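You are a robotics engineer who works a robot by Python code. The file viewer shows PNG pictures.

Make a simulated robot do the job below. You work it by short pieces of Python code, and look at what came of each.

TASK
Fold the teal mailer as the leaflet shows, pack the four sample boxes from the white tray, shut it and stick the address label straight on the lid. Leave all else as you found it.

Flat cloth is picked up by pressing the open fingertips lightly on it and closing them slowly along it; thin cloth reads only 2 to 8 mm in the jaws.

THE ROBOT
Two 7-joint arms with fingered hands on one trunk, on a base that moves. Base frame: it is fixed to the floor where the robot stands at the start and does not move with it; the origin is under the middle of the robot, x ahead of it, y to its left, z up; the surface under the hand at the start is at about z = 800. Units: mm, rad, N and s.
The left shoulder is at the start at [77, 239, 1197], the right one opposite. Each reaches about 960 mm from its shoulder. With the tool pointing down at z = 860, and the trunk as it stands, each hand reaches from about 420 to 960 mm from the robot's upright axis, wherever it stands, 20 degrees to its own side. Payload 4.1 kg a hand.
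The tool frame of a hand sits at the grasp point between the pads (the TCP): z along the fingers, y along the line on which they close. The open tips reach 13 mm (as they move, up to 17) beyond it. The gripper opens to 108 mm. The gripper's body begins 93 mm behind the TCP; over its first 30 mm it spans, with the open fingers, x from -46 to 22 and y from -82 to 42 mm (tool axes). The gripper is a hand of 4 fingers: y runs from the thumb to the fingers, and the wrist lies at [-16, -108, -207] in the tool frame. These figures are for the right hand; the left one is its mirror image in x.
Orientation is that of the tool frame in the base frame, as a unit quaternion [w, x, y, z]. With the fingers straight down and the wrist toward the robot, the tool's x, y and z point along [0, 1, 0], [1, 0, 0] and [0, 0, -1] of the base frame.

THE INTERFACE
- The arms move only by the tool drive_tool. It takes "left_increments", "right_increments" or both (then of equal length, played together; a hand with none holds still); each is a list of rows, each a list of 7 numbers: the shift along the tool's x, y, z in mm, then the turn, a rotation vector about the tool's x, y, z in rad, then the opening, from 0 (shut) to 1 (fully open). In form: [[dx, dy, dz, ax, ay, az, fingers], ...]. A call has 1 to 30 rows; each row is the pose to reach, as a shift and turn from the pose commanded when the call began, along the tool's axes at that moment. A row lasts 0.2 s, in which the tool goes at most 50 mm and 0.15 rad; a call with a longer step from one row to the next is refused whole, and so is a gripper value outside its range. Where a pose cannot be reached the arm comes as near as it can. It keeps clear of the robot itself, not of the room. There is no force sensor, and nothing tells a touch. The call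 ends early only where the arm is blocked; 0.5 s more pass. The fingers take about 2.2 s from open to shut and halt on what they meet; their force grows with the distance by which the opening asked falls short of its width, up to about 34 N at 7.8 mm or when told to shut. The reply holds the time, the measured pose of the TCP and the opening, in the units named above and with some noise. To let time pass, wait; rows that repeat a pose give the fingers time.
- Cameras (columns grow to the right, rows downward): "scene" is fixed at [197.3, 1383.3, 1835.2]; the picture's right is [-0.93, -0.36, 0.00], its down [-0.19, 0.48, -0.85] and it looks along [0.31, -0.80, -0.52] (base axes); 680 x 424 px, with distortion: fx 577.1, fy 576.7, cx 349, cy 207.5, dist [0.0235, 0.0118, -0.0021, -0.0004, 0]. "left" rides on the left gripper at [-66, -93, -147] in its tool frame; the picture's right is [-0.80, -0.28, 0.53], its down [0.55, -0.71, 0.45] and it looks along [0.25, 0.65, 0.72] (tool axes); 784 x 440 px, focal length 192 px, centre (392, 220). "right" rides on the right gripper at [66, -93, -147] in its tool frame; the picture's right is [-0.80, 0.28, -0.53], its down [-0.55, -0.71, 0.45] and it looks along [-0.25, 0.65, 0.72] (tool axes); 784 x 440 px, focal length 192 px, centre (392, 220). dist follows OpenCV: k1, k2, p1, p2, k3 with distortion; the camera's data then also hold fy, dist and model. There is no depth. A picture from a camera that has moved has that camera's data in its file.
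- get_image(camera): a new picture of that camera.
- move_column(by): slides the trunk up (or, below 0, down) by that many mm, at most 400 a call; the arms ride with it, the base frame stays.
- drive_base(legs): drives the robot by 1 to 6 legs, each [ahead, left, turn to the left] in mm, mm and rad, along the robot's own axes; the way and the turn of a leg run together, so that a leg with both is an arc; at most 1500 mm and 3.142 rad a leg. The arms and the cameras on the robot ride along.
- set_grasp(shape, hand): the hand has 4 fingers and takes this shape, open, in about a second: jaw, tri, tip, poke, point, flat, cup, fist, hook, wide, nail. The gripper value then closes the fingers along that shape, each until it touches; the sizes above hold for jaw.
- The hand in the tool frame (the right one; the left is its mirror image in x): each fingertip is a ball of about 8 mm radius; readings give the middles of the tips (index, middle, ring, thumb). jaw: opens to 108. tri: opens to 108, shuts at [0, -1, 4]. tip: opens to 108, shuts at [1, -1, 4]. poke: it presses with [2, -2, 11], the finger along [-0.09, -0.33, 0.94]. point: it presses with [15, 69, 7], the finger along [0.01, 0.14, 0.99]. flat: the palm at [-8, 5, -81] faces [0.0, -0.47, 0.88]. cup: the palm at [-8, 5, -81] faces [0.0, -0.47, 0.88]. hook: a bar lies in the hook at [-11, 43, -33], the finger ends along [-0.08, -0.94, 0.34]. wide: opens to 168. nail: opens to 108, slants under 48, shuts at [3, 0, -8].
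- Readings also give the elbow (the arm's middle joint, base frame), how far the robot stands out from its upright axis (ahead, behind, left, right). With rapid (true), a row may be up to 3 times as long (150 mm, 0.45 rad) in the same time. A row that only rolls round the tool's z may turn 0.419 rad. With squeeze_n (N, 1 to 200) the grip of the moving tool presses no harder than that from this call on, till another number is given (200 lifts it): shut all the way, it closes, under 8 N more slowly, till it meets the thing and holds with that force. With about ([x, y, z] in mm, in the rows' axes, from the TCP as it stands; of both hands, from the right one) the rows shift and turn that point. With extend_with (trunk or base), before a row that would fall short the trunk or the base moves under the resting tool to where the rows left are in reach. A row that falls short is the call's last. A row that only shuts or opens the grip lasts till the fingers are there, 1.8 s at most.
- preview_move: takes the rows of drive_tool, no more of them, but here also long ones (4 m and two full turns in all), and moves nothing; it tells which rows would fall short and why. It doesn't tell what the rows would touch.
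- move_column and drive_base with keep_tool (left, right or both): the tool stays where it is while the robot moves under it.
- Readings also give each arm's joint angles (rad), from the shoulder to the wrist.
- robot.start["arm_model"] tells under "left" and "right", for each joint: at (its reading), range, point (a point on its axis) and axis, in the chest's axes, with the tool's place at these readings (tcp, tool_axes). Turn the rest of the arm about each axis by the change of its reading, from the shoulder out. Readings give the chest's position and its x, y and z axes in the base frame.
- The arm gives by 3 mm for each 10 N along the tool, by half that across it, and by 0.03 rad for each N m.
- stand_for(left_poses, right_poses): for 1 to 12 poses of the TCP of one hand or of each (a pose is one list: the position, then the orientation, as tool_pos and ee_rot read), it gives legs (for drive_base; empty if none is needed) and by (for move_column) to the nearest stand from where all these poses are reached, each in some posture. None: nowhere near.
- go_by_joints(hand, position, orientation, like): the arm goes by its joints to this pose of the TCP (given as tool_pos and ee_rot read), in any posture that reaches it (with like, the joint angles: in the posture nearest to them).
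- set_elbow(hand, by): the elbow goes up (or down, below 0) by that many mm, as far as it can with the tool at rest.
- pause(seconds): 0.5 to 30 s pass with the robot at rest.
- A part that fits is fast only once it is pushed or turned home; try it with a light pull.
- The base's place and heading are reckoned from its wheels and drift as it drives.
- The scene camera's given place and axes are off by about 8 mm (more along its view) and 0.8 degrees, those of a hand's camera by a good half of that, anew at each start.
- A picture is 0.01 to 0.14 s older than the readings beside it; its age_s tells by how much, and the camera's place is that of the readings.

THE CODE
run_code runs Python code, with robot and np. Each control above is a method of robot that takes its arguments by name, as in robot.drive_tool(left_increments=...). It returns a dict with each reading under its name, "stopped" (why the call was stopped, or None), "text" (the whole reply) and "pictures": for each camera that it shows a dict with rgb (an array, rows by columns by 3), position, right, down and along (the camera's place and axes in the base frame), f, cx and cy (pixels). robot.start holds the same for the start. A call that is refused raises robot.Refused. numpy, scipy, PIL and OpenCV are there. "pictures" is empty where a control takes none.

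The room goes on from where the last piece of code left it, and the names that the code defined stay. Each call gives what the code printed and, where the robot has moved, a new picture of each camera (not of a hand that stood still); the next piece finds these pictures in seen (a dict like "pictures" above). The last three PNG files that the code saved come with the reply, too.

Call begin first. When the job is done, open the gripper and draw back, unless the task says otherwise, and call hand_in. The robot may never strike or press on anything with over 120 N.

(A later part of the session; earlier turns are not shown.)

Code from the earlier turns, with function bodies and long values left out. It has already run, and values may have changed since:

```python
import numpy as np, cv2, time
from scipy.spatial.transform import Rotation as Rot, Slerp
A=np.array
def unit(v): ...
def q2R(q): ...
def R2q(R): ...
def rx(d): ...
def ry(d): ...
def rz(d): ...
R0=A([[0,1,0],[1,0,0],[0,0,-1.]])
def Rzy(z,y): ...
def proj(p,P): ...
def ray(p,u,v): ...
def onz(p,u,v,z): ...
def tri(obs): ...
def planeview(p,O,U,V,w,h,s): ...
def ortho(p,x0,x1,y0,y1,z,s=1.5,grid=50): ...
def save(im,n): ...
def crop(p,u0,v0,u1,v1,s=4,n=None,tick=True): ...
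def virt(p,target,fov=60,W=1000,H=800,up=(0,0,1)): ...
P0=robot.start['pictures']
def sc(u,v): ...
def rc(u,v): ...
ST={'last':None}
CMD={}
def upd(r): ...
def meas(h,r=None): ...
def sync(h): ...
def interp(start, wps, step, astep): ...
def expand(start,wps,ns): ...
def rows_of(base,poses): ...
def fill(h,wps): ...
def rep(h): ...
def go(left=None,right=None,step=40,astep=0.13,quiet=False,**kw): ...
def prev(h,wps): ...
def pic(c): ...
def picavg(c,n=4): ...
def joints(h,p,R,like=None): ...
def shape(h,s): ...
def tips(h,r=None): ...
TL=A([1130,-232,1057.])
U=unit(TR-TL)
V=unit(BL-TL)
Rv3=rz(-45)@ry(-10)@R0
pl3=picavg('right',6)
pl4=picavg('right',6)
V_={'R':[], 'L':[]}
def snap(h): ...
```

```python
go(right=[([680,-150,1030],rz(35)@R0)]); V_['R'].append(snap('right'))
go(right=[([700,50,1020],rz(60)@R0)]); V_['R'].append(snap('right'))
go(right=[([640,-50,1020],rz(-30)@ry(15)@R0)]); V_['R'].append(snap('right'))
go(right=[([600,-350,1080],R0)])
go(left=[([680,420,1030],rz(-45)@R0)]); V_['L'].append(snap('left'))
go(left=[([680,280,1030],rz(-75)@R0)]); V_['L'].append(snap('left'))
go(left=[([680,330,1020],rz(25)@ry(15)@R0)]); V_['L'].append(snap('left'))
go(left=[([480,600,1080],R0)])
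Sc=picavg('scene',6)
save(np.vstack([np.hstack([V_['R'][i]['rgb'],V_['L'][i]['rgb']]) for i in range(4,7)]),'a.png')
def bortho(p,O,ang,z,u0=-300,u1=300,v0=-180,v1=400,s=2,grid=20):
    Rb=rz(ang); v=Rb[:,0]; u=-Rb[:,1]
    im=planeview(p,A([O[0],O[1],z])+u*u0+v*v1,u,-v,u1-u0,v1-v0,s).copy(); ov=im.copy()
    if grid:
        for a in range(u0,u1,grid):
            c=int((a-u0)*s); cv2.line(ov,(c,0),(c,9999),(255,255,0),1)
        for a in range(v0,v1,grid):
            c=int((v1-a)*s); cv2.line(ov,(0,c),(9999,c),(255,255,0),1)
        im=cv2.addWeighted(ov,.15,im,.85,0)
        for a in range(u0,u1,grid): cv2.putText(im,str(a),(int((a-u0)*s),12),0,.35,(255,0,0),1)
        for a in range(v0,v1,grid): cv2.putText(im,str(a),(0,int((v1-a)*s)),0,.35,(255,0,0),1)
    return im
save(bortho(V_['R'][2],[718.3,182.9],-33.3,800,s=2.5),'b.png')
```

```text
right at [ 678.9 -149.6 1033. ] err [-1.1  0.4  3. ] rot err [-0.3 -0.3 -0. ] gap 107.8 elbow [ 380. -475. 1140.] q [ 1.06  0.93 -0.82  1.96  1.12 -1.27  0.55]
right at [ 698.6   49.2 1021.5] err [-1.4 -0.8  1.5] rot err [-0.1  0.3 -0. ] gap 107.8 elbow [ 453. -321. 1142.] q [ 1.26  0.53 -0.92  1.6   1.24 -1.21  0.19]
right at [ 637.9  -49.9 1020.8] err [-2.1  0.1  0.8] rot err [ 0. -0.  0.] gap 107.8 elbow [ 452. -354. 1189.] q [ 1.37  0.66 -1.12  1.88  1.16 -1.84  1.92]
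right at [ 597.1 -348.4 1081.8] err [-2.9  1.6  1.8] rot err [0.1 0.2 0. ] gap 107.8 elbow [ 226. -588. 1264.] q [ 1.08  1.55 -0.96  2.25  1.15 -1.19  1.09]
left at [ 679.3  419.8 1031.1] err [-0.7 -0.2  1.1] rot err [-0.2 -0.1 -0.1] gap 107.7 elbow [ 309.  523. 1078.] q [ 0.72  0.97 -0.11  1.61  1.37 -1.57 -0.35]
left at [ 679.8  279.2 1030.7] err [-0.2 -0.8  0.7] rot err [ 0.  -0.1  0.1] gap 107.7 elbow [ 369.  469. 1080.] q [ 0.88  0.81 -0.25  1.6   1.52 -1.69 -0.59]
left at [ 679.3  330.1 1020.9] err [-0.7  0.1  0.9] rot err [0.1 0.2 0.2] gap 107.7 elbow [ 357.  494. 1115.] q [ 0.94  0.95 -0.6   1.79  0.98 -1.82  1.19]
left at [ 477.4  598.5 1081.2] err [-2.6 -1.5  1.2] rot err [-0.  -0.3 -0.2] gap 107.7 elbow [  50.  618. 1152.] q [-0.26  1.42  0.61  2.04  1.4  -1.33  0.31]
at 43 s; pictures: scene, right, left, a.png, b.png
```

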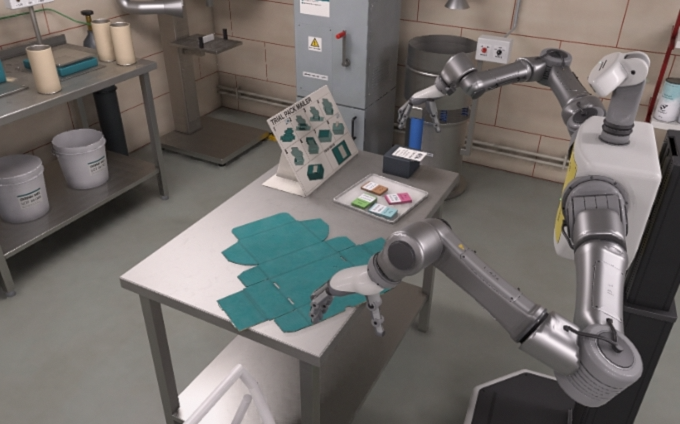

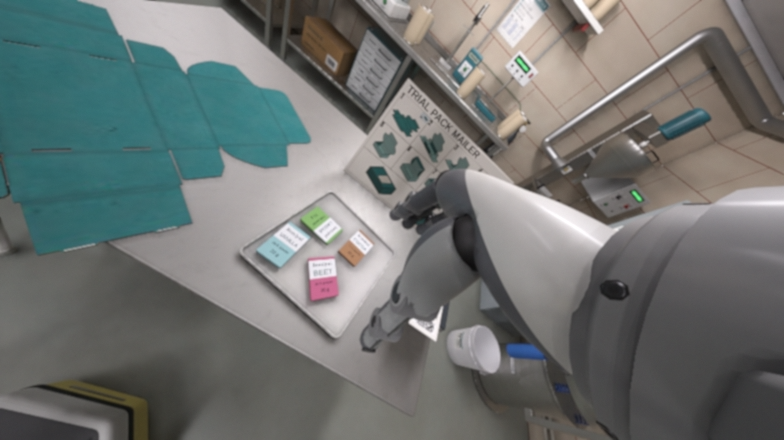

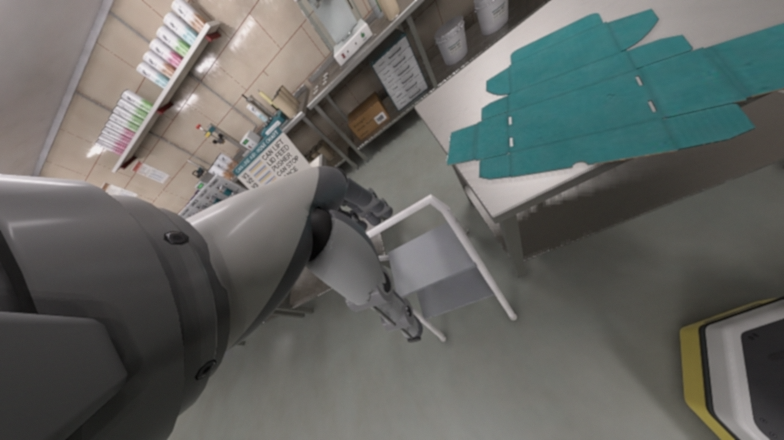

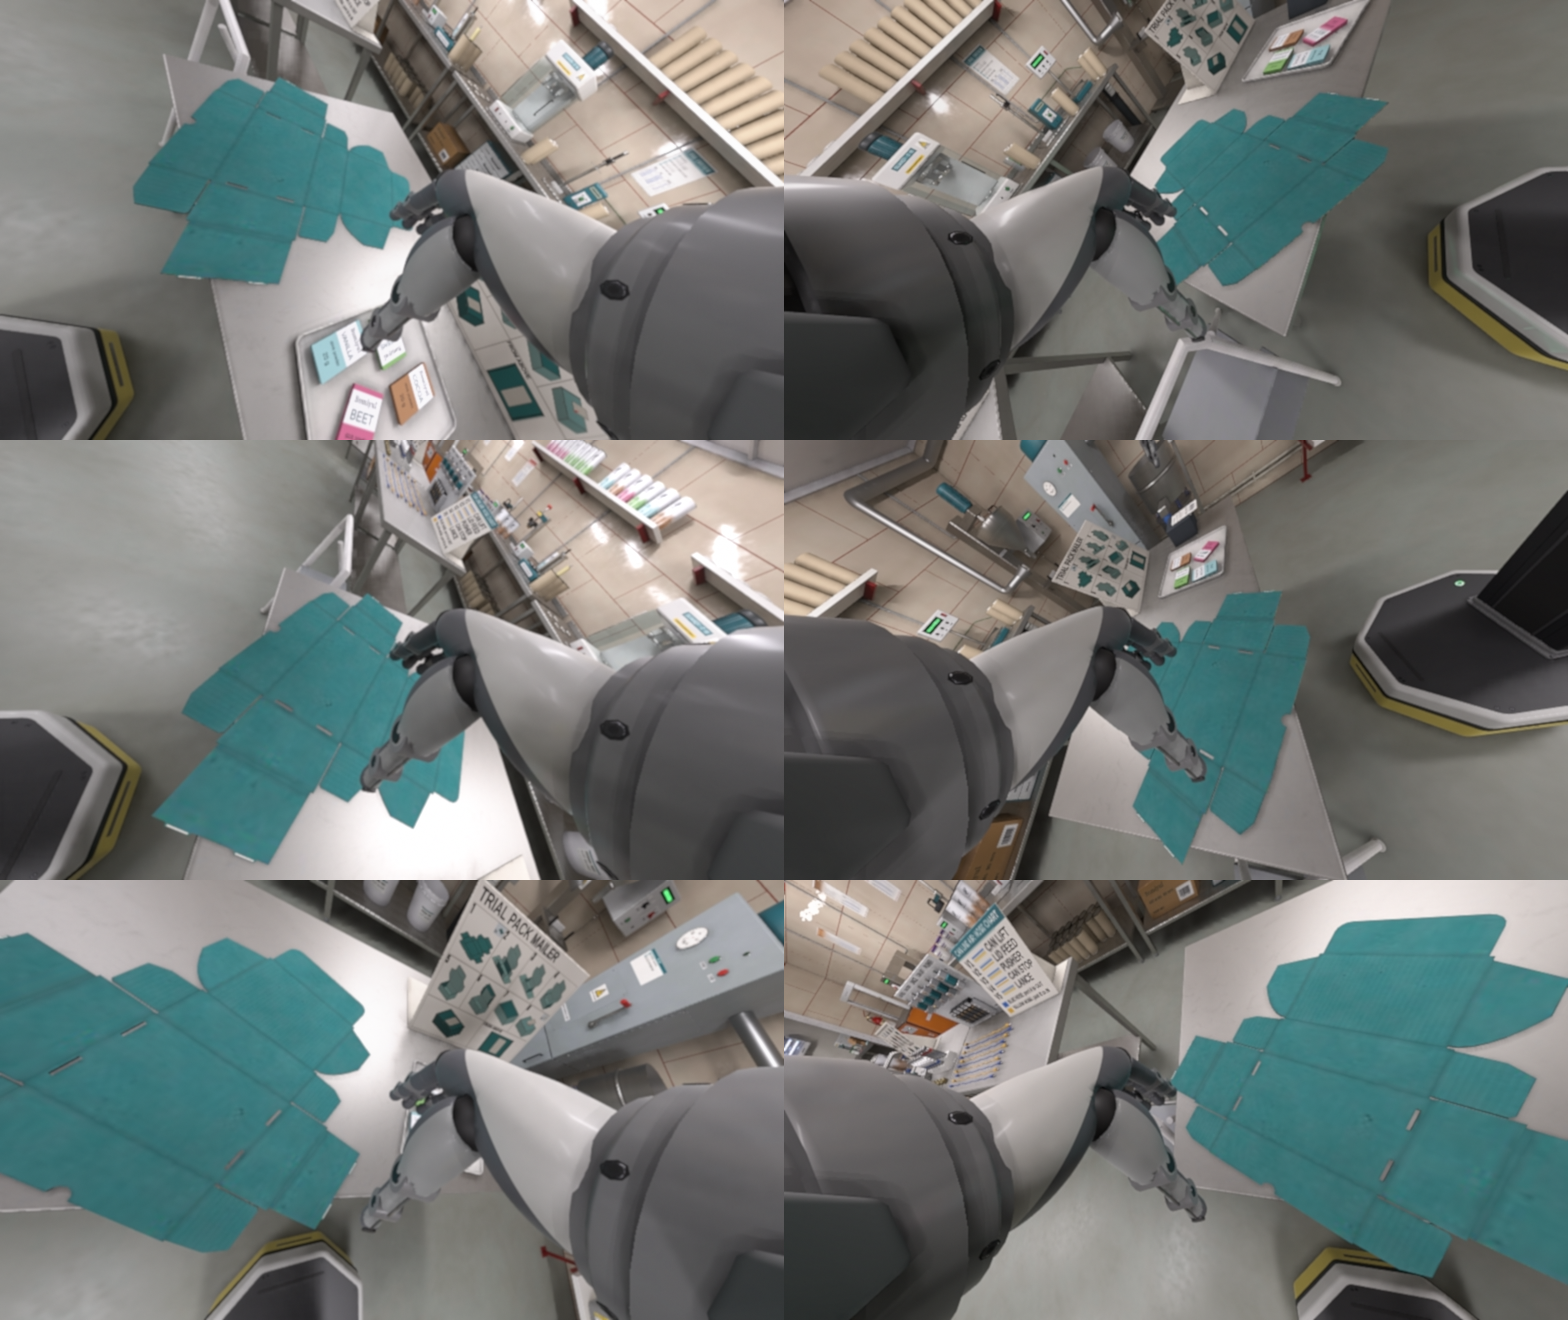

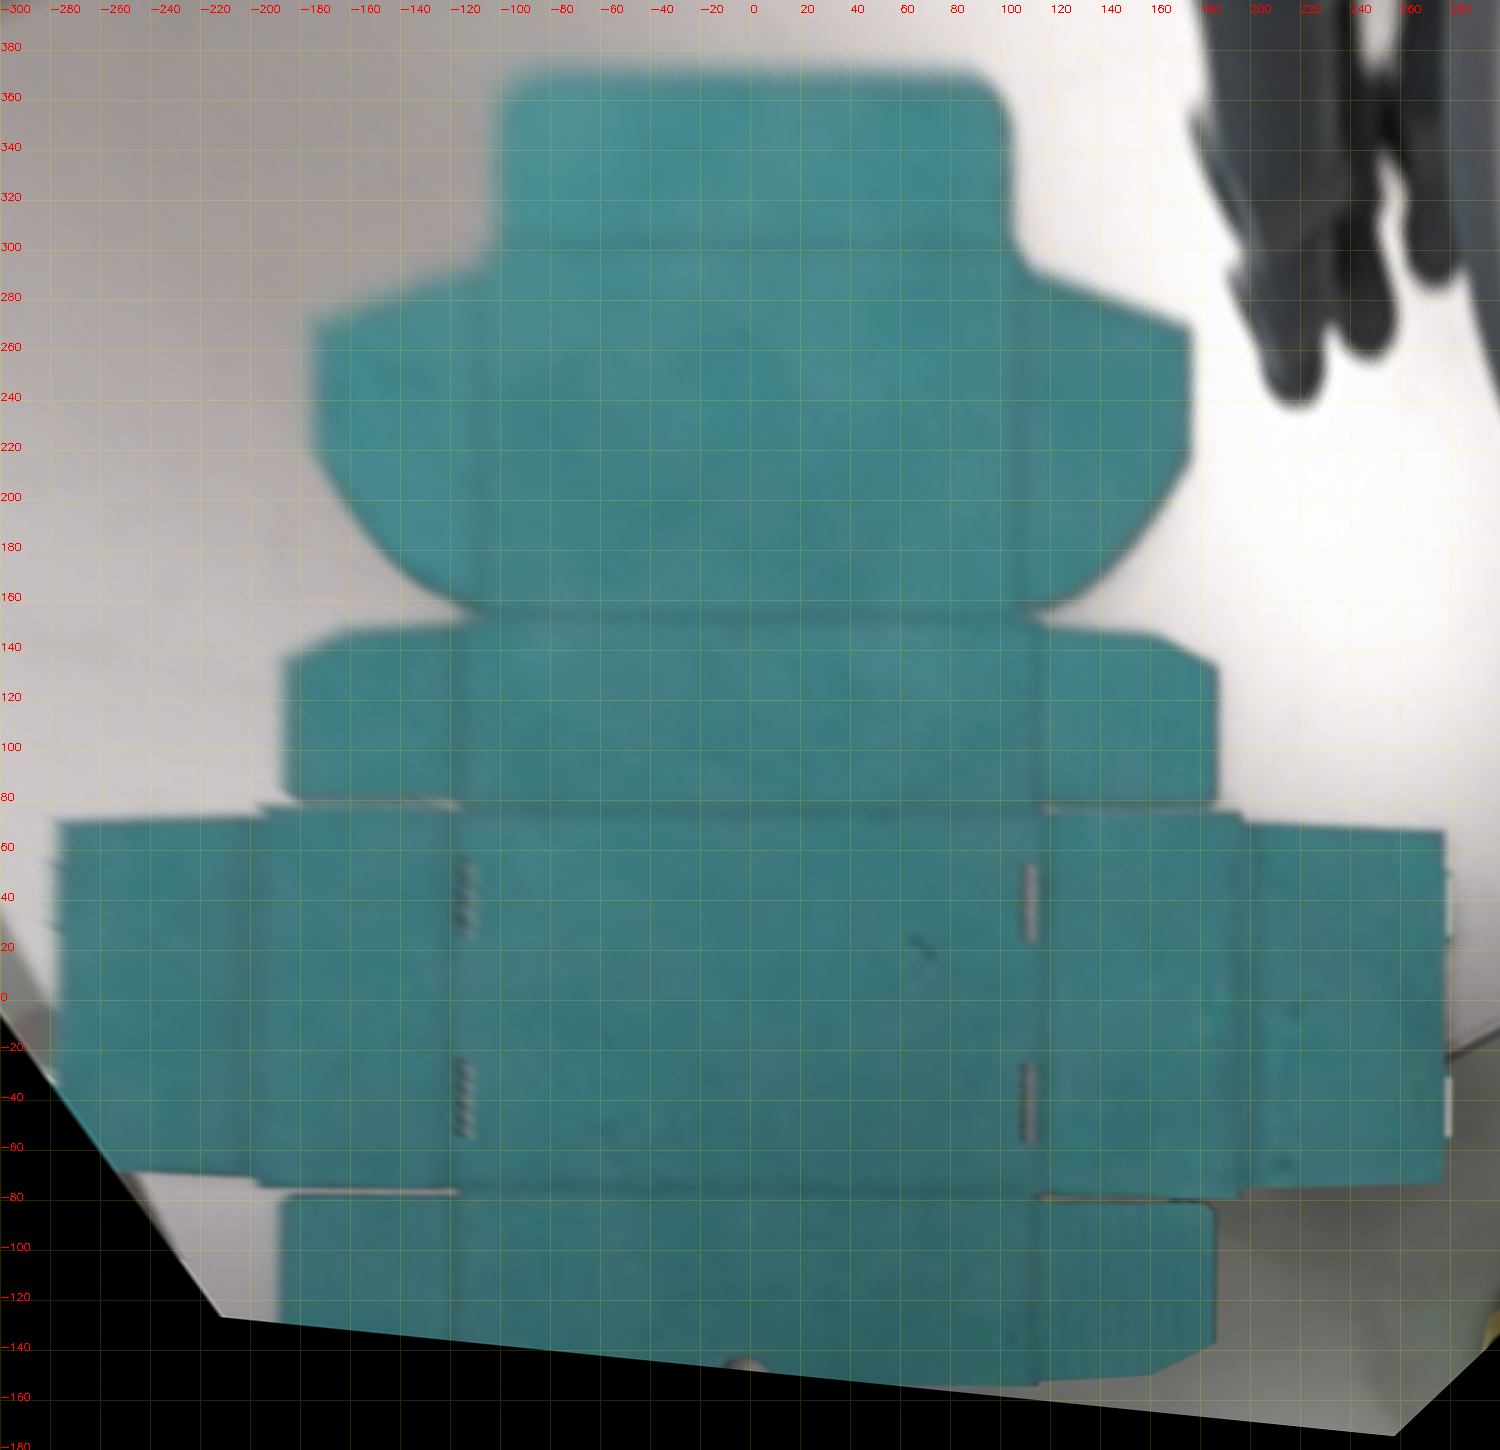

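```python
from scipy.optimize import least_squares
from scipy.ndimage import map_coordinates, gaussian_filter
def teal(rgb):
    f=rgb.astype(np.float32); return ((f[...,1]+f[...,2])/2-f[...,0])
# straight outline segments of the right half (u,v)-(u,v), outward normal to the right of the direction
segs0=A([[20,-154,110,-154],[120,-153,158,-150],[163,-148,184,-138],[187,-132,187,-88],
 [205,-74,275,-71],[278,-68,278,-58],[278,-20,278,20],[275,70,205,73],[187,86,187,130],[184,136,163,147],[158,148,135,149.5],
 [176,220,176,264],[172,270,116,291],[104,308,104,350],[80,372,2,372]],float)
def campose(p,x):
    Rc=np.c_[p['right'],p['down'],p['along']]; 
    U_,_,Vt=np.linalg.svd(Rc); Rc=U_@Vt
    R2=Rc@Rot.from_rotvec(x[3:6]).as_matrix(); q=dict(p)
    q['position']=p['position']+Rc@x[:3]; q['right'],q['down'],q['along']=R2.T
    return q
views=[('R',p) for p in V_['R']]+[('L',p) for p in V_['L']]+[('R',P0['right']),('L',P0['left']),('S',Sc),('S',P0['scene'])]
nS=len(segs0); nV=len(views)
def unpack(x):
    return {'R':x[0:6],'L':x[6:12],'S':x[12:18]},x[18:22],x[22:22+nS*2].reshape(nS,2),x[22+nS*2:].reshape(nV,6)
def segpts(d):
    out=[];nr=[]
    for s,(a,b) in zip(segs0,d):
        p0,p1=s[:2],s[2:]; t=unit(p1-p0); n=A([t[1],-t[0]]); L=np.linalg.norm(p1-p0)
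        for f in np.linspace(0,1,max(2,int(L/7))):
            q=p0+(p1-p0)*f+n*(a*(1-f)+b*f)
            out+= [q,q*[-1,1]]; nr+=[n,n*[-1,1]]
    return A(out),A(nr)
def b2w(uv,b):
    Rb=rz(b[2]); return A([b[0],b[1],b[3]])+uv[:,:1]*(-Rb[:,1])+uv[:,1:2]*Rb[:,0]
x=np.r_[np.zeros(18),722,183,-33.3,802,np.zeros(nS*2+nV*6)]
TE=[teal(p['rgb']) for k,p in views]
def find(x,rng):
    C,b,d,e=unpack(x); uv,n=segpts(d); obs=[]
    for i,(k,p) in enumerate(views):
        c=campose(campose(p,C[k]),e[i]); ts=np.linspace(-rng,rng,61)
        px=A([proj(c,b2w(uv+n*t,b)) for t in ts]) # t,pt,2
        H,W=TE[i].shape
        ok=(px[...,0].min(0)>1)&(px[...,0].max(0)<W-2)&(px[...,1].min(0)>1)&(px[...,1].max(0)<H-2)
        val=map_coordinates(TE[i],[px[...,1],px[...,0]],order=1)
        idx=[];pp=[];nn=[]
        tg=proj(c,b2w(uv+n[:,::-1]*[1,-1],b))-proj(c,b2w(uv,b))
        for j in np.where(ok)[0]:
            v=val[:,j]
            if v[:3].mean()<35 or v[-3:].mean()>18: continue
            th=(v[:3].mean()+v[-3:].mean())/2; m=np.where(v<th)[0][0]
            if m==0: continue
            f=(v[m-1]-th)/(v[m-1]-v[m]); idx.append(j); pp.append(px[m-1,j]*(1-f)+px[m,j]*f); nn.append(unit([tg[j,1],-tg[j,0]]))
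        obs.append((A(idx,int),A(pp).reshape(-1,2),A(nn).reshape(-1,2)))
    return obs
def res(x,obs,split=False):
    C,b,d,e=unpack(x); uv,n=segpts(d); W=b2w(uv,b); r=[]
    for i,(k,p) in enumerate(views):
        idx,pp,nn=obs[i]
        if len(idx)==0: r.append(np.zeros(0)); continue
        c=campose(campose(p,C[k]),e[i]); r.append(((proj(c,W[idx])-pp)*nn).sum(1)/1.0)
    if split: return r
    pr=[C['R']/([3]*3+[.008]*3),C['L']/([3]*3+[.008]*3),C['S']/([10]*3+[.014]*3),d.ravel()/3,(e/([.8]*3+[.002]*3)).ravel()]
    return np.concatenate(r+pr)
for rng in (25,14,9,8):
    obs=find(x,rng); s=least_squares(res,x,args=(obs,),loss='soft_l1',x_scale='jac',max_nfev=15); x=s.x
    print(rng,[(len(r),round(float(np.sqrt(np.mean(r**2))),2)) for r in res(x,obs,True)])
C,b,d,e=unpack(x)
for k in C: print(k,C[k][:3],np.degrees(C[k][3:]))
print(b); print(d.T); print(np.c_[e[:,:3],np.degrees(e[:,3:])])
cov=np.linalg.inv(s.jac.T@s.jac); print(np.sqrt(np.diag(cov))[:22])
```

```text
25 [(107, 0.4), (116, 0.44), (136, 0.45), (107, 0.38), (169, 0.64), (150, 0.95), (149, 0.41), (123, 1.15), (103, 1.38), (163, 0.74), (144, 0.86), (185, 1.04), (127, 0.48), (163, 0.88), (93, 0.51), (158, 0.74), (35, 0.81), (47, 0.53)]
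14 [(113, 0.13), (122, 0.25), (146, 0.3), (120, 0.17), (176, 0.28), (157, 0.64), (151, 0.29), (127, 0.2), (111, 0.17), (167, 0.37), (151, 0.21), (185, 0.52), (132, 0.16), (166, 0.34), (100, 0.14), (162, 0.22), (111, 0.35), (104, 0.36)]
9 [(113, 0.13), (122, 0.23), (151, 0.28), (123, 0.16), (175, 0.19), (155, 0.23), (152, 0.26), (130, 0.19), (113, 0.17), (167, 0.3), (151, 0.19), (181, 0.31), (131, 0.15), (169, 0.3), (106, 0.15), (163, 0.2), (148, 0.12), (158, 0.13)]
8 [(113, 0.12), (122, 0.22), (152, 0.27), (123, 0.15), (175, 0.18), (156, 0.22), (152, 0.24), (130, 0.19), (113, 0.17), (166, 0.23), (151, 0.18), (180, 0.25), (131, 0.16), (170, 0.28), (107, 0.15), (164, 0.19), (149, 0.1), (161, 0.12)]
R [ 3.05 -2.74  3.13] [0.12 0.14 0.64]
L [ 0.13  1.98 -2.12] [ 0.01 -0.16  0.23]
S [5.59 2.8  2.41] [ 0.21  0.73 -0.73]
[728.82 182.21 -34.29 801.99]
[[ 0.12 -0.7   1.15  1.84 -0.53  2.16  2.38 -0.53  1.19  0.64 -0.71  0.25  1.67 -0.6   0.12]
 [-0.01 -0.57  0.91  1.88  0.1   2.72  2.17 -1.09  1.16 -0.03 -0.62  0.54  1.03 -0.73  0.11]]
[[-0.59 -0.79  0.    0.01 -0.06  0.06]
 [ 0.32  0.03  0.07  0.08  0.09  0.02]
 [ 1.6  -0.09  0.08 -0.07 -0.04 -0.04]
 [-0.72  0.12  0.77  0.01  0.   -0.04]
 [ 0.56  0.41 -0.81 -0.01  0.06  0.03]
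 [ 0.04 -0.62 -0.07  0.12  0.02  0.03]
 [ 0.14  0.63  0.02 -0.13  0.02 -0.02]
 [ 0.27  0.12  0.24 -0.08 -0.03  0.  ]
 [ 0.08 -0.24 -0.64  0.05  0.03 -0.02]
 [-0.36  0.06 -0.3  -0.03  0.02 -0.11]
 [-0.32  0.36 -0.28  0.01  0.01  0.04]
 [-0.22  0.18 -1.04 -0.    0.02  0.07]
 [-0.18 -0.02  0.73  0.02 -0.01  0.07]
 [ 1.11 -0.48  1.44  0.03 -0.09 -0.09]
 [-0.61 -0.02  0.06 -0.   -0.08 -0.02]
 [ 0.04  0.1   0.08 -0.01  0.01  0.03]
 [ 0.02  0.02  0.    0.    0.01  0.  ]
 [ 0.01  0.    0.01  0.    0.   -0.01]]
[1.53 1.24 1.91 0.   0.   0.   1.42 1.32 1.83 0.   0.   0.   4.54 4.28 3.99 0.   0.   0.   0.99 0.85 0.11 2.36]
at 43 s; pictures: none, as the robot has not moved
```

```python
CAL={'right':C['R'].copy(),'left':C['L'].copy(),'scene':C['S'].copy()}
def cam(c,n=3):
    p=picavg(c,n); q=campose(p,CAL[c]); q['raw']=p; q['name']=c; return q
go(left=[([640,260,1020],rz(-80)@R0)],right=[([560,0,990],R0)])
ims=[]
for sh,g in (('jaw',1),('jaw',0),('point',1),('point',0),('poke',1),('nail',0.4),('flat',1),('hook',1)):
    if ST['last']['right_shape']!=sh: shape('right',sh)
    if g!=1: go(right=[(None,None,g)],quiet=True); print(sh,g,ST['last']['right_fingertips'],ST['last']['right_finger_gap'])
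    p=cam('left'); v=virt(p,[540,0,1050],fov=44,W=400,H=400)
    cv2.putText(v['rgb'],f'{sh} {g}',(5,20),0,.7,(255,0,0),2); ims.append(v['rgb'])
save(np.vstack([np.hstack(ims[:4]),np.hstack(ims[4:])]),'a.png')
```

```text
left at [ 640.3  259.5 1019.3] err [ 0.3 -0.5 -0.7] rot err [-0.2  0.2 -0. ] gap 107.7 elbow [ 340.  506. 1103.] q [ 0.88  0.98 -0.44  1.75  1.72 -1.51 -0.58]
right at [558.1  -2.6 990.3] err [-1.9 -2.6  0.3] rot err [0.  0.2 0. ] gap 107.8 elbow [ 448. -359. 1154.] q [ 1.3   0.65 -1.25  2.24  0.78 -1.76  1.75]
jaw 0 [[9.0, 4.1, 5.5], [-7.8, -0.1, 1.4], [-26.4, 3.9, -0.1], [1.7, -1.7, 0.7]] 0.0
right point [[14.8, 70.3, -0.8], [-11.0, -8.7, -54.8], [-27.5, -11.8, -61.4], [12.5, 38.1, -30.5]] None
point 0 [[14.9, 67.9, 0.4], [-11.5, -9.0, -56.8], [-27.2, -11.0, -67.3], [10.9, 34.2, -29.5]] 0.0
right poke [[2.0, 7.0, 4.4], [-10.2, -4.2, -45.2], [-27.1, -7.6, -57.9], [6.9, -1.4, -42.4]] None
right nail [[0.4, 55.2, 5.0], [-10.3, -3.9, -50.0], [-26.0, -8.0, -60.4], [-6.9, -57.9, 2.9]] None
nail 0.4 [[-0.6, 28.9, -7.1], [-10.7, -4.2, -50.8], [-27.7, -7.5, -59.2], [-1.4, -29.6, -8.5]] 42.2
right flat [[10.5, 101.5, -24.6], [-12.2, 112.1, -19.2], [-38.5, 97.6, -17.9], [12.9, 49.1, -25.4]] None
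right hook [[9.6, 53.1, -11.6], [-11.0, 41.1, -10.6], [-29.7, 36.8, -15.6], [13.5, 47.7, -23.5]] None
at 59 s; pictures: scene, right, left, a.png
```

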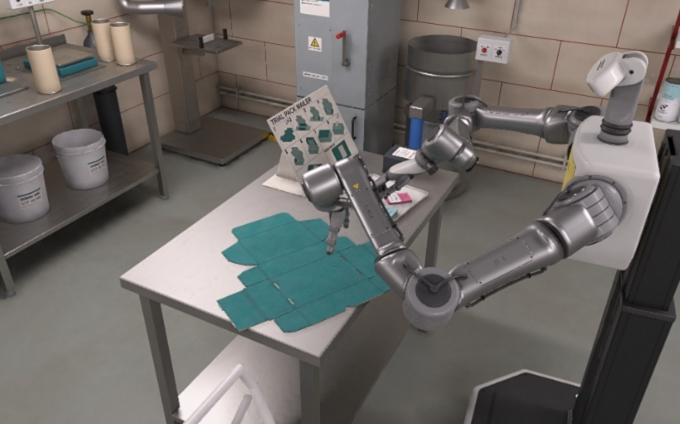

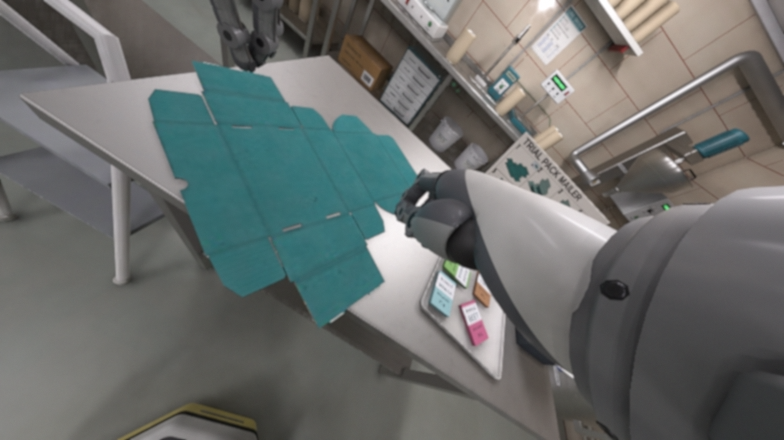

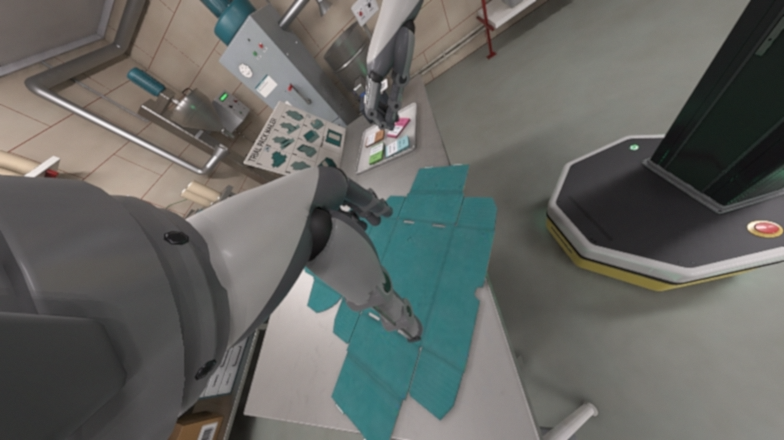

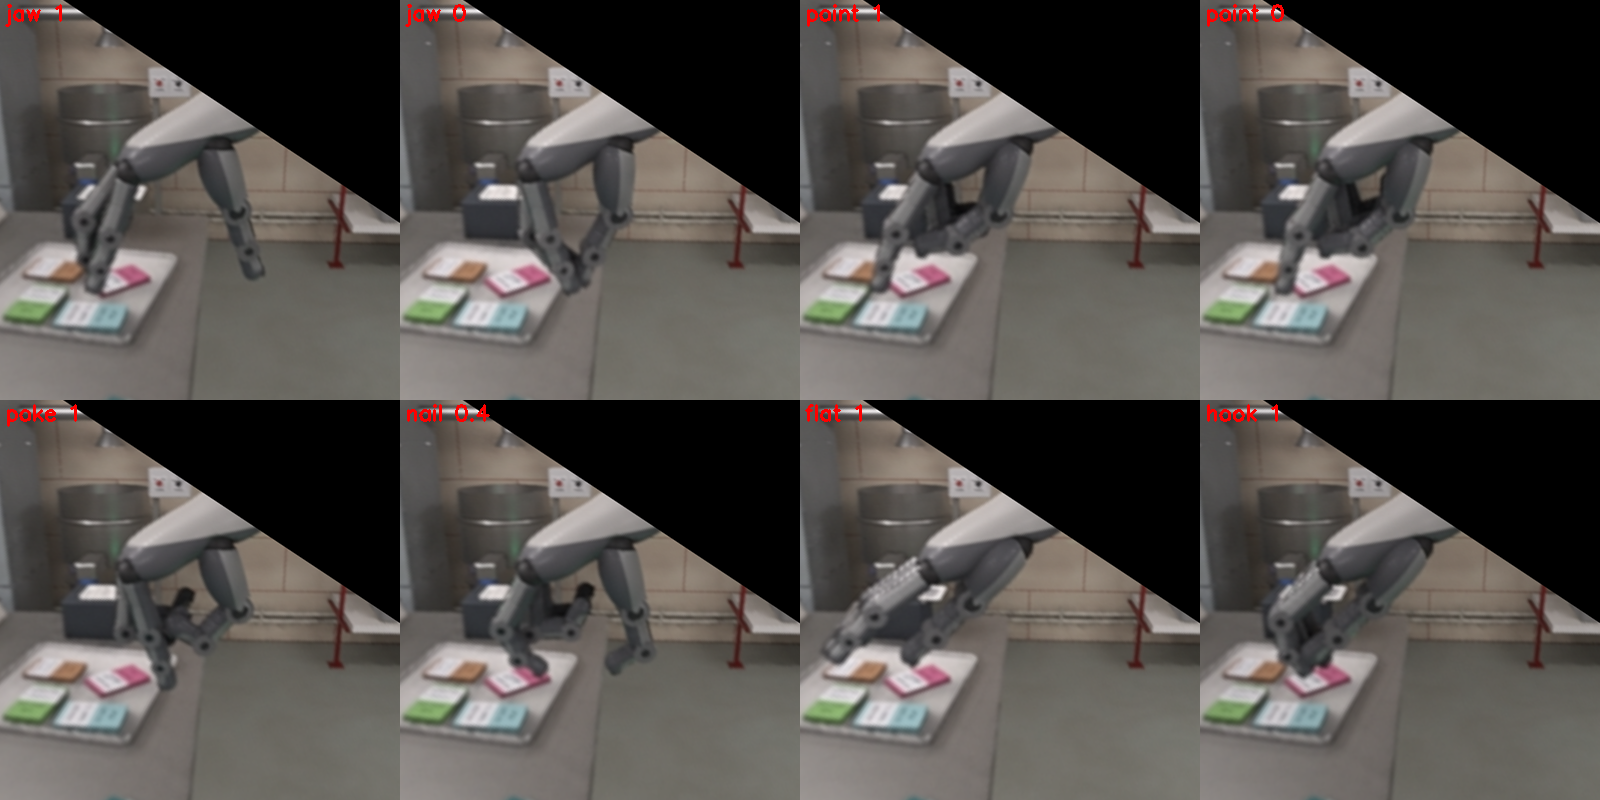

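```python
pR=cam('right'); pL=cam('left'); pS=campose(Sc,CAL['scene'])
save(ortho(pS,400,1400,-700,700,799,1.0),'a.png')
save(ortho(pL,400,1400,-700,700,799,1.0),'b.png')
L3=campose(V_['L'][3],CAL['left']); L0=campose(V_['L'][0],CAL['left']); Ls=campose(P0['left'],CAL['left'])
print('stool handle',tri([(L3,437,233),(Ls,402,233),(L0,1222-784,273)]),tri([(Ls,313,281),(L0,1088-784,325)]))
print('stool foot',tri([(L3,523,347),(Ls,504,347),(L0,1305-784,385)]))
print('table corner',tri([(L3,516,272),(Ls,466,270),(L0,1290-784,349),(pR,22,97),(pS,320,357)]))
print('table corner far',tri([(L3,418,121),(pL,244,414),(pR,330,56),(pS,121,278)]))
```

```text
stool handle (array([747.53, 523.24, 816.74]), [9.1, 5.6, 18.5]) (array([810.68, 889.91, 781.8 ]), [0.1, 0.2])
stool foot (array([490.09, 559.29,  16.09]), [0.5, 1.2, 1.1])
table corner (array([606.14, 454.1 , 793.47]), [0.9, 0.3, 1.7, 1.9, 0.6])
table corner far (array([1254.89,  385.1 ,  797.89]), [0.4, 1.9, 1.7, 1.7])
at 59 s; pictures: a.png, b.png
```

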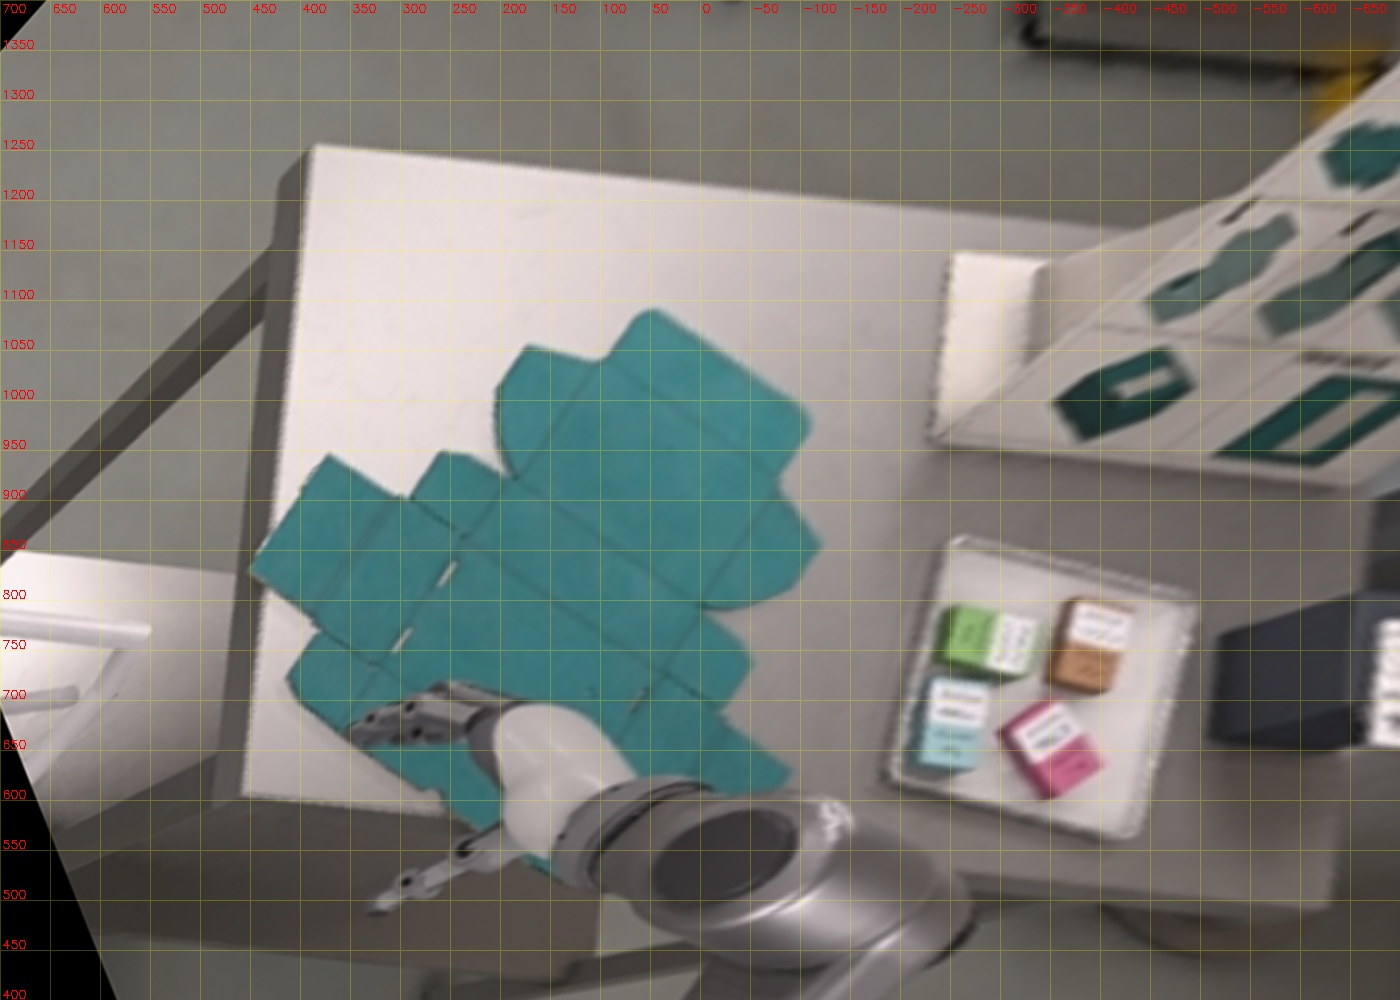

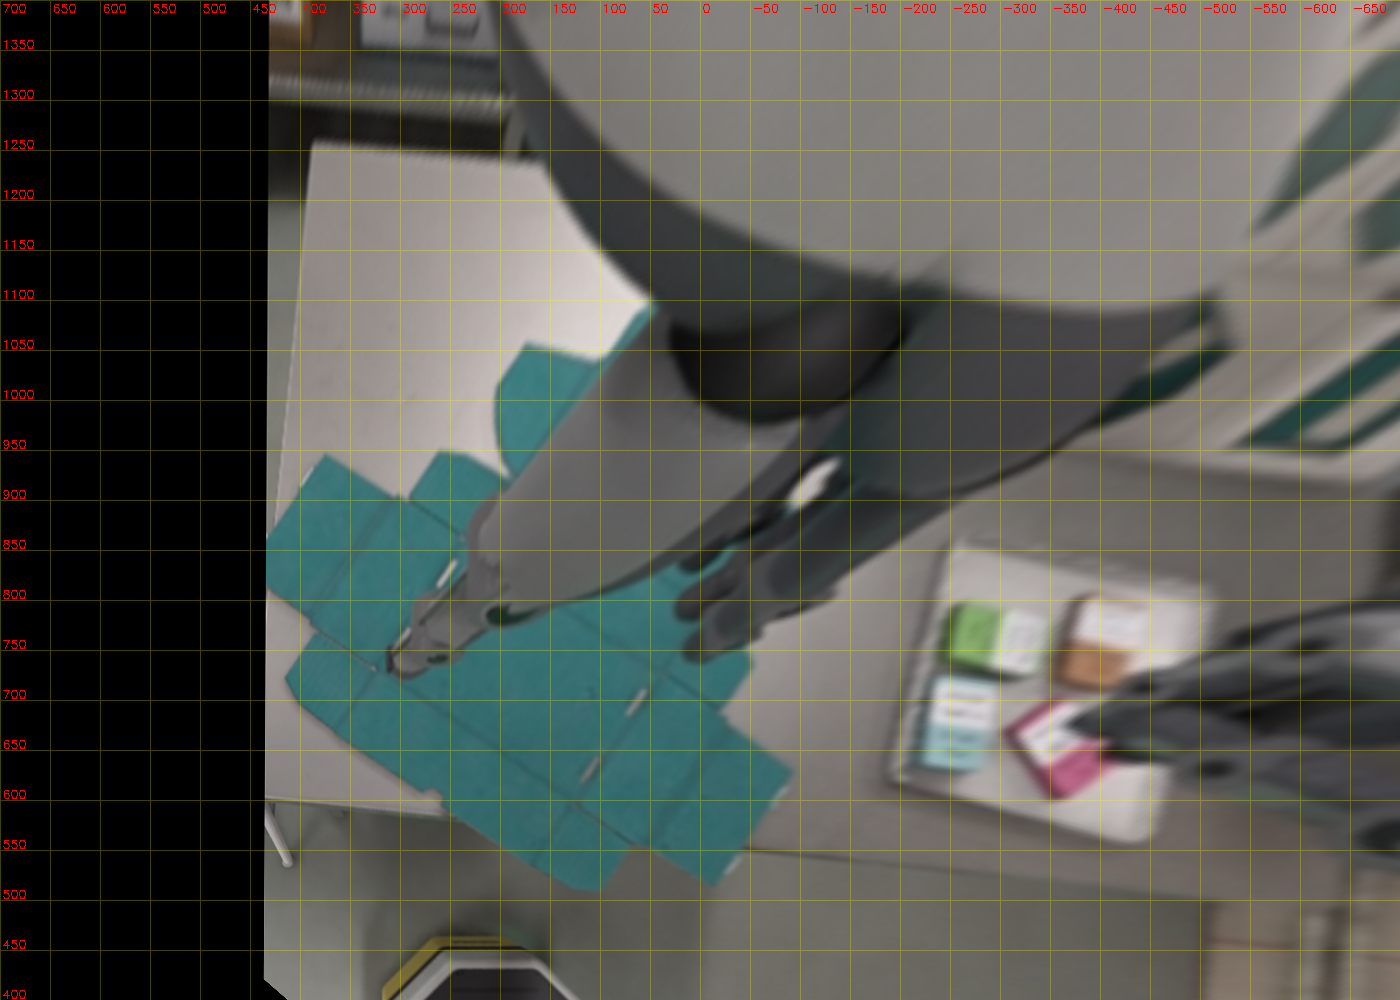

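```python
shape('right','jaw')
go(left=[([600,280,1020],R0)],right=[([560,-200,1020],R0)])
r=upd(robot.drive_base(legs=[[60,0,0],[0,200,0],[0,0,-0.103]])); print(r['stopped'],r['robot x, y, heading'])
def readings(n=6):
    rs=[robot.get_image(camera='scene') for i in range(n)]
    r=dict(rs[-1])
    for k in ('left_tool_pos','right_tool_pos','left_fingertips','right_fingertips','left_joint angles','right_joint angles','chest position'):
        if k in r: r[k]=np.mean([q[k] for q in rs],0)
    return r,rs
r,rs=readings()
for q in rs: print(q.get('left_tool_pos'),q.get('right_tool_pos'),q.get('right_ee_rot'),q.get('robot x, y, heading'),q.get('chest position'),q.get('clock'))
```

```text
right jaw [[8.8, 61.8, 4.4], [-10.6, 60.0, 4.5], [-27.8, 59.2, 0.8], [-7.5, -58.6, 2.9]] None
left at [ 598.3  277.5 1021.3] err [-1.7 -2.5  1.3] rot err [-0.1  0.1 -0. ] gap 107.7 elbow [ 292.  536. 1084.] q [ 0.7   1.05 -0.53  2.28  0.83 -1.63  1.04]
right at [ 556.4 -200.8 1020.7] err [-3.6 -0.8  0.7] rot err [0.1 0.2 0. ] gap 105.9 elbow [ 328. -538. 1201.] q [ 1.11  1.21 -1.1   2.45  0.85 -1.49  1.5 ]
None [61.3, 195.0, -0.103]
None None None None None None
None None None None None None
None None None None None None
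None None None None None None
None None None None None None
None None None None None None
at 67 s; pictures: scene, right, left
```

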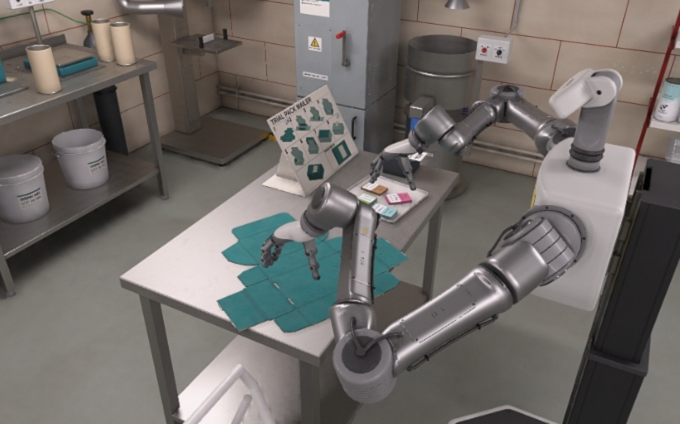

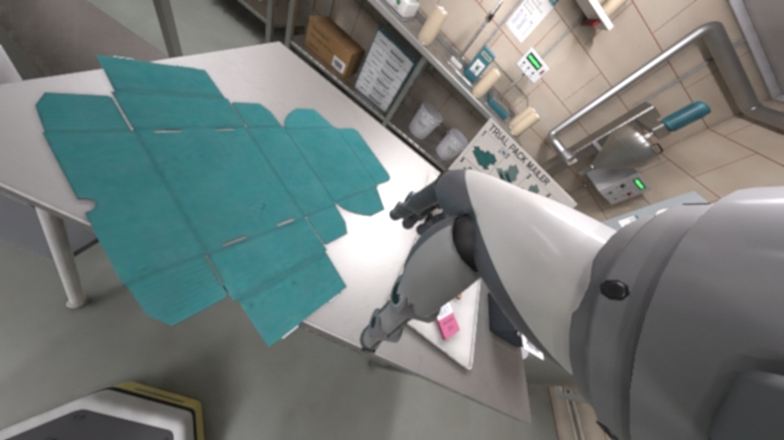

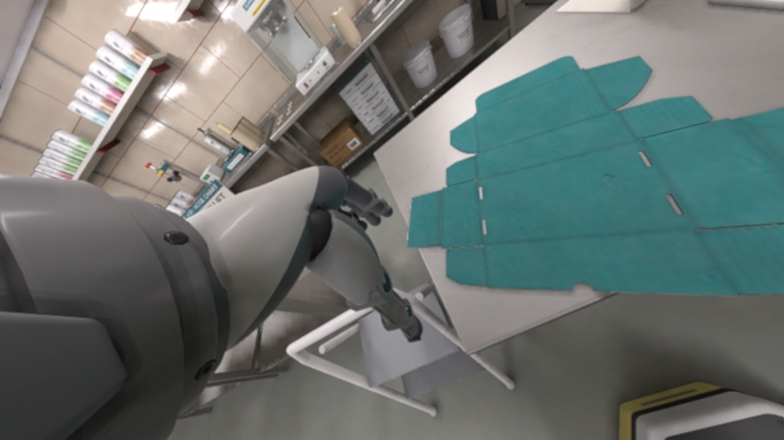

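```python
acc=[]
for i,(k,p) in enumerate(views):
    if k=='S': continue
    c=campose(campose(p,C[k]),e[i]); im=bortho(c,b[:2],b[2],b[3],s=2.5,grid=0).astype(np.float32)
    t=teal(im); m=(t>30).astype(np.float32); g=im[...,1]
    hp=(g-gaussian_filter(g*m,12)/np.maximum(gaussian_filter(m,12),1e-3))
    valid=(im.sum(2)>0)
    acc.append((hp*m,m))
hp=sum(a for a,m in acc)/np.maximum(sum(m for a,m in acc),1); mm=sum(m for a,m in acc)
def prof(u0,u1,v0,v1,ax):
    sub=hp[int((400-v1)*2.5):int((400-v0)*2.5),int((u0+300)*2.5):int((u1+300)*2.5)]
    pr=sub.mean(0) if ax=='u' else sub.mean(1)[::-1]
    from scipy.signal import find_peaks
    pk,_=find_peaks(-gaussian_filter(pr,1),prominence=.5)
    return [(round((u0 if ax=='u' else v0)+(i+(ax=='v'))/2.5,1),round(float(-pr[i]),1)) for i in pk if pr[i]<-2]
print('side',prof(-270,270,-15,15,'u')); print('front',prof(-180,180,-140,-90,'u')); print('back',prof(-180,180,90,140,'u')); print('lid',prof(-160,160,200,270,'u'))
print('v',prof(-80,80,-140,360,'v'))
out=np.clip(160+hp*10,0,255)*(mm>3); save(out.astype(np.uint8),'a.png')
lib3=r'''
FO=A([61.,195,0]); FR=rz(-6.0)
def toT(p): return FR.T@(A(p,float)-FO)
def meas(h,r=None):
    r=r or ST['last']; return toT(r[h+'_tool_pos']),FR.T@q2R(r[h+'_ee_rot'])
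def camT(q):
    q=dict(q); q['position']=toT(q['position'])
    for k in ('right','down','along'): q[k]=FR.T@q[k]
    return q
def cam(c,n=3):
    p=picavg(c,n); q=camT(campose(p,CAL[c])); q['name']=c; return q
def joints(h,p,R,like=None):
    kw={} if like is None else {'like':[float(x) for x in like]}
    r=upd(robot.go_by_joints(hand=h,position=[float(x) for x in FR@A(p,float)+FO],orientation=R2q(FR@R),**kw))
    CMD[h][0]=A(p,float); CMD[h][1]=R
    if r['stopped']: print('STOPPED',r['stopped']); rep(h); sync(h)
    else: rep(h)
    return r
def wait(t=0.5): return upd(robot.pause(seconds=t))
def rep(h):
    p,R=meas(h); c=CMD[h]; r=ST['last']
    print(h,'at',p.round(1),'err',(p-c[0]).round(1),'rot err',np.degrees(Rot.from_matrix(R@c[1].T).as_rotvec()).round(1),'gap',r[h+'_finger_gap'],'elbow',toT(r[h+'_elbow']).round(0),'q',A(r[h+'_joint angles']).round(2))
'''
exec(lib3)
M={'left':[],'right':[]}
for i in range(5):
    wait()
    for h in M: M[h].append(meas(h))
    print(meas('left')[0],meas('right')[0],ST['last']['robot x, y, heading'],ST['last']['chest position'])
for h in M:
    CMD[h][0]=np.mean([m[0] for m in M[h]],0); CMD[h][1]=Rot.from_matrix([m[1] for m in M[h]]).mean().as_matrix()
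print(toT([604,455,0]),toT([1255,385,0]),toT([b[0],b[1],0]))
```

```text
side [(np.float64(-120.8), 2.9), (np.float64(119.6), 3.8), (np.float64(198.0), 3.1), (np.float64(204.0), 2.8)]
front [(np.float64(-117.6), 4.6), (np.float64(116.4), 3.8)]
back [(np.float64(-118.0), 4.1), (np.float64(116.0), 4.8)]
lid [(np.float64(-110.0), 3.3), (np.float64(108.4), 3.9)]
v [(np.float64(-76.4), 4.4), (np.float64(75.2), 4.6), (np.float64(153.6), 4.6), (np.float64(302.4), 2.9)]
[ 598.06  282.36 1020.  ] [ 557.04 -196.05 1022.1 ] [61.3, 194.8, -0.103] [66.3, 196.6, 1205.2]
[ 598.05  282.46 1020.  ] [ 557.14 -196.04 1022.1 ] [61.3, 194.8, -0.103] [66.3, 196.5, 1205.2]
[ 598.05  282.46 1020.  ] [ 557.13 -195.94 1022.1 ] [61.3, 194.8, -0.103] [66.3, 196.5, 1205.2]
[ 598.05  282.46 1020.  ] [ 557.13 -195.94 1022.1 ] [61.3, 194.8, -0.103] [66.3, 196.5, 1205.2]
[ 598.05  282.46 1020.  ] [ 557.13 -195.94 1022.1 ] [61.3, 194.8, -0.103] [66.3, 196.5, 1205.2]
[512.85 315.33   0.  ] [1167.6   313.77    0.  ] [665.5   57.09   0.  ]
at 69 s; pictures: scene, a.png
```

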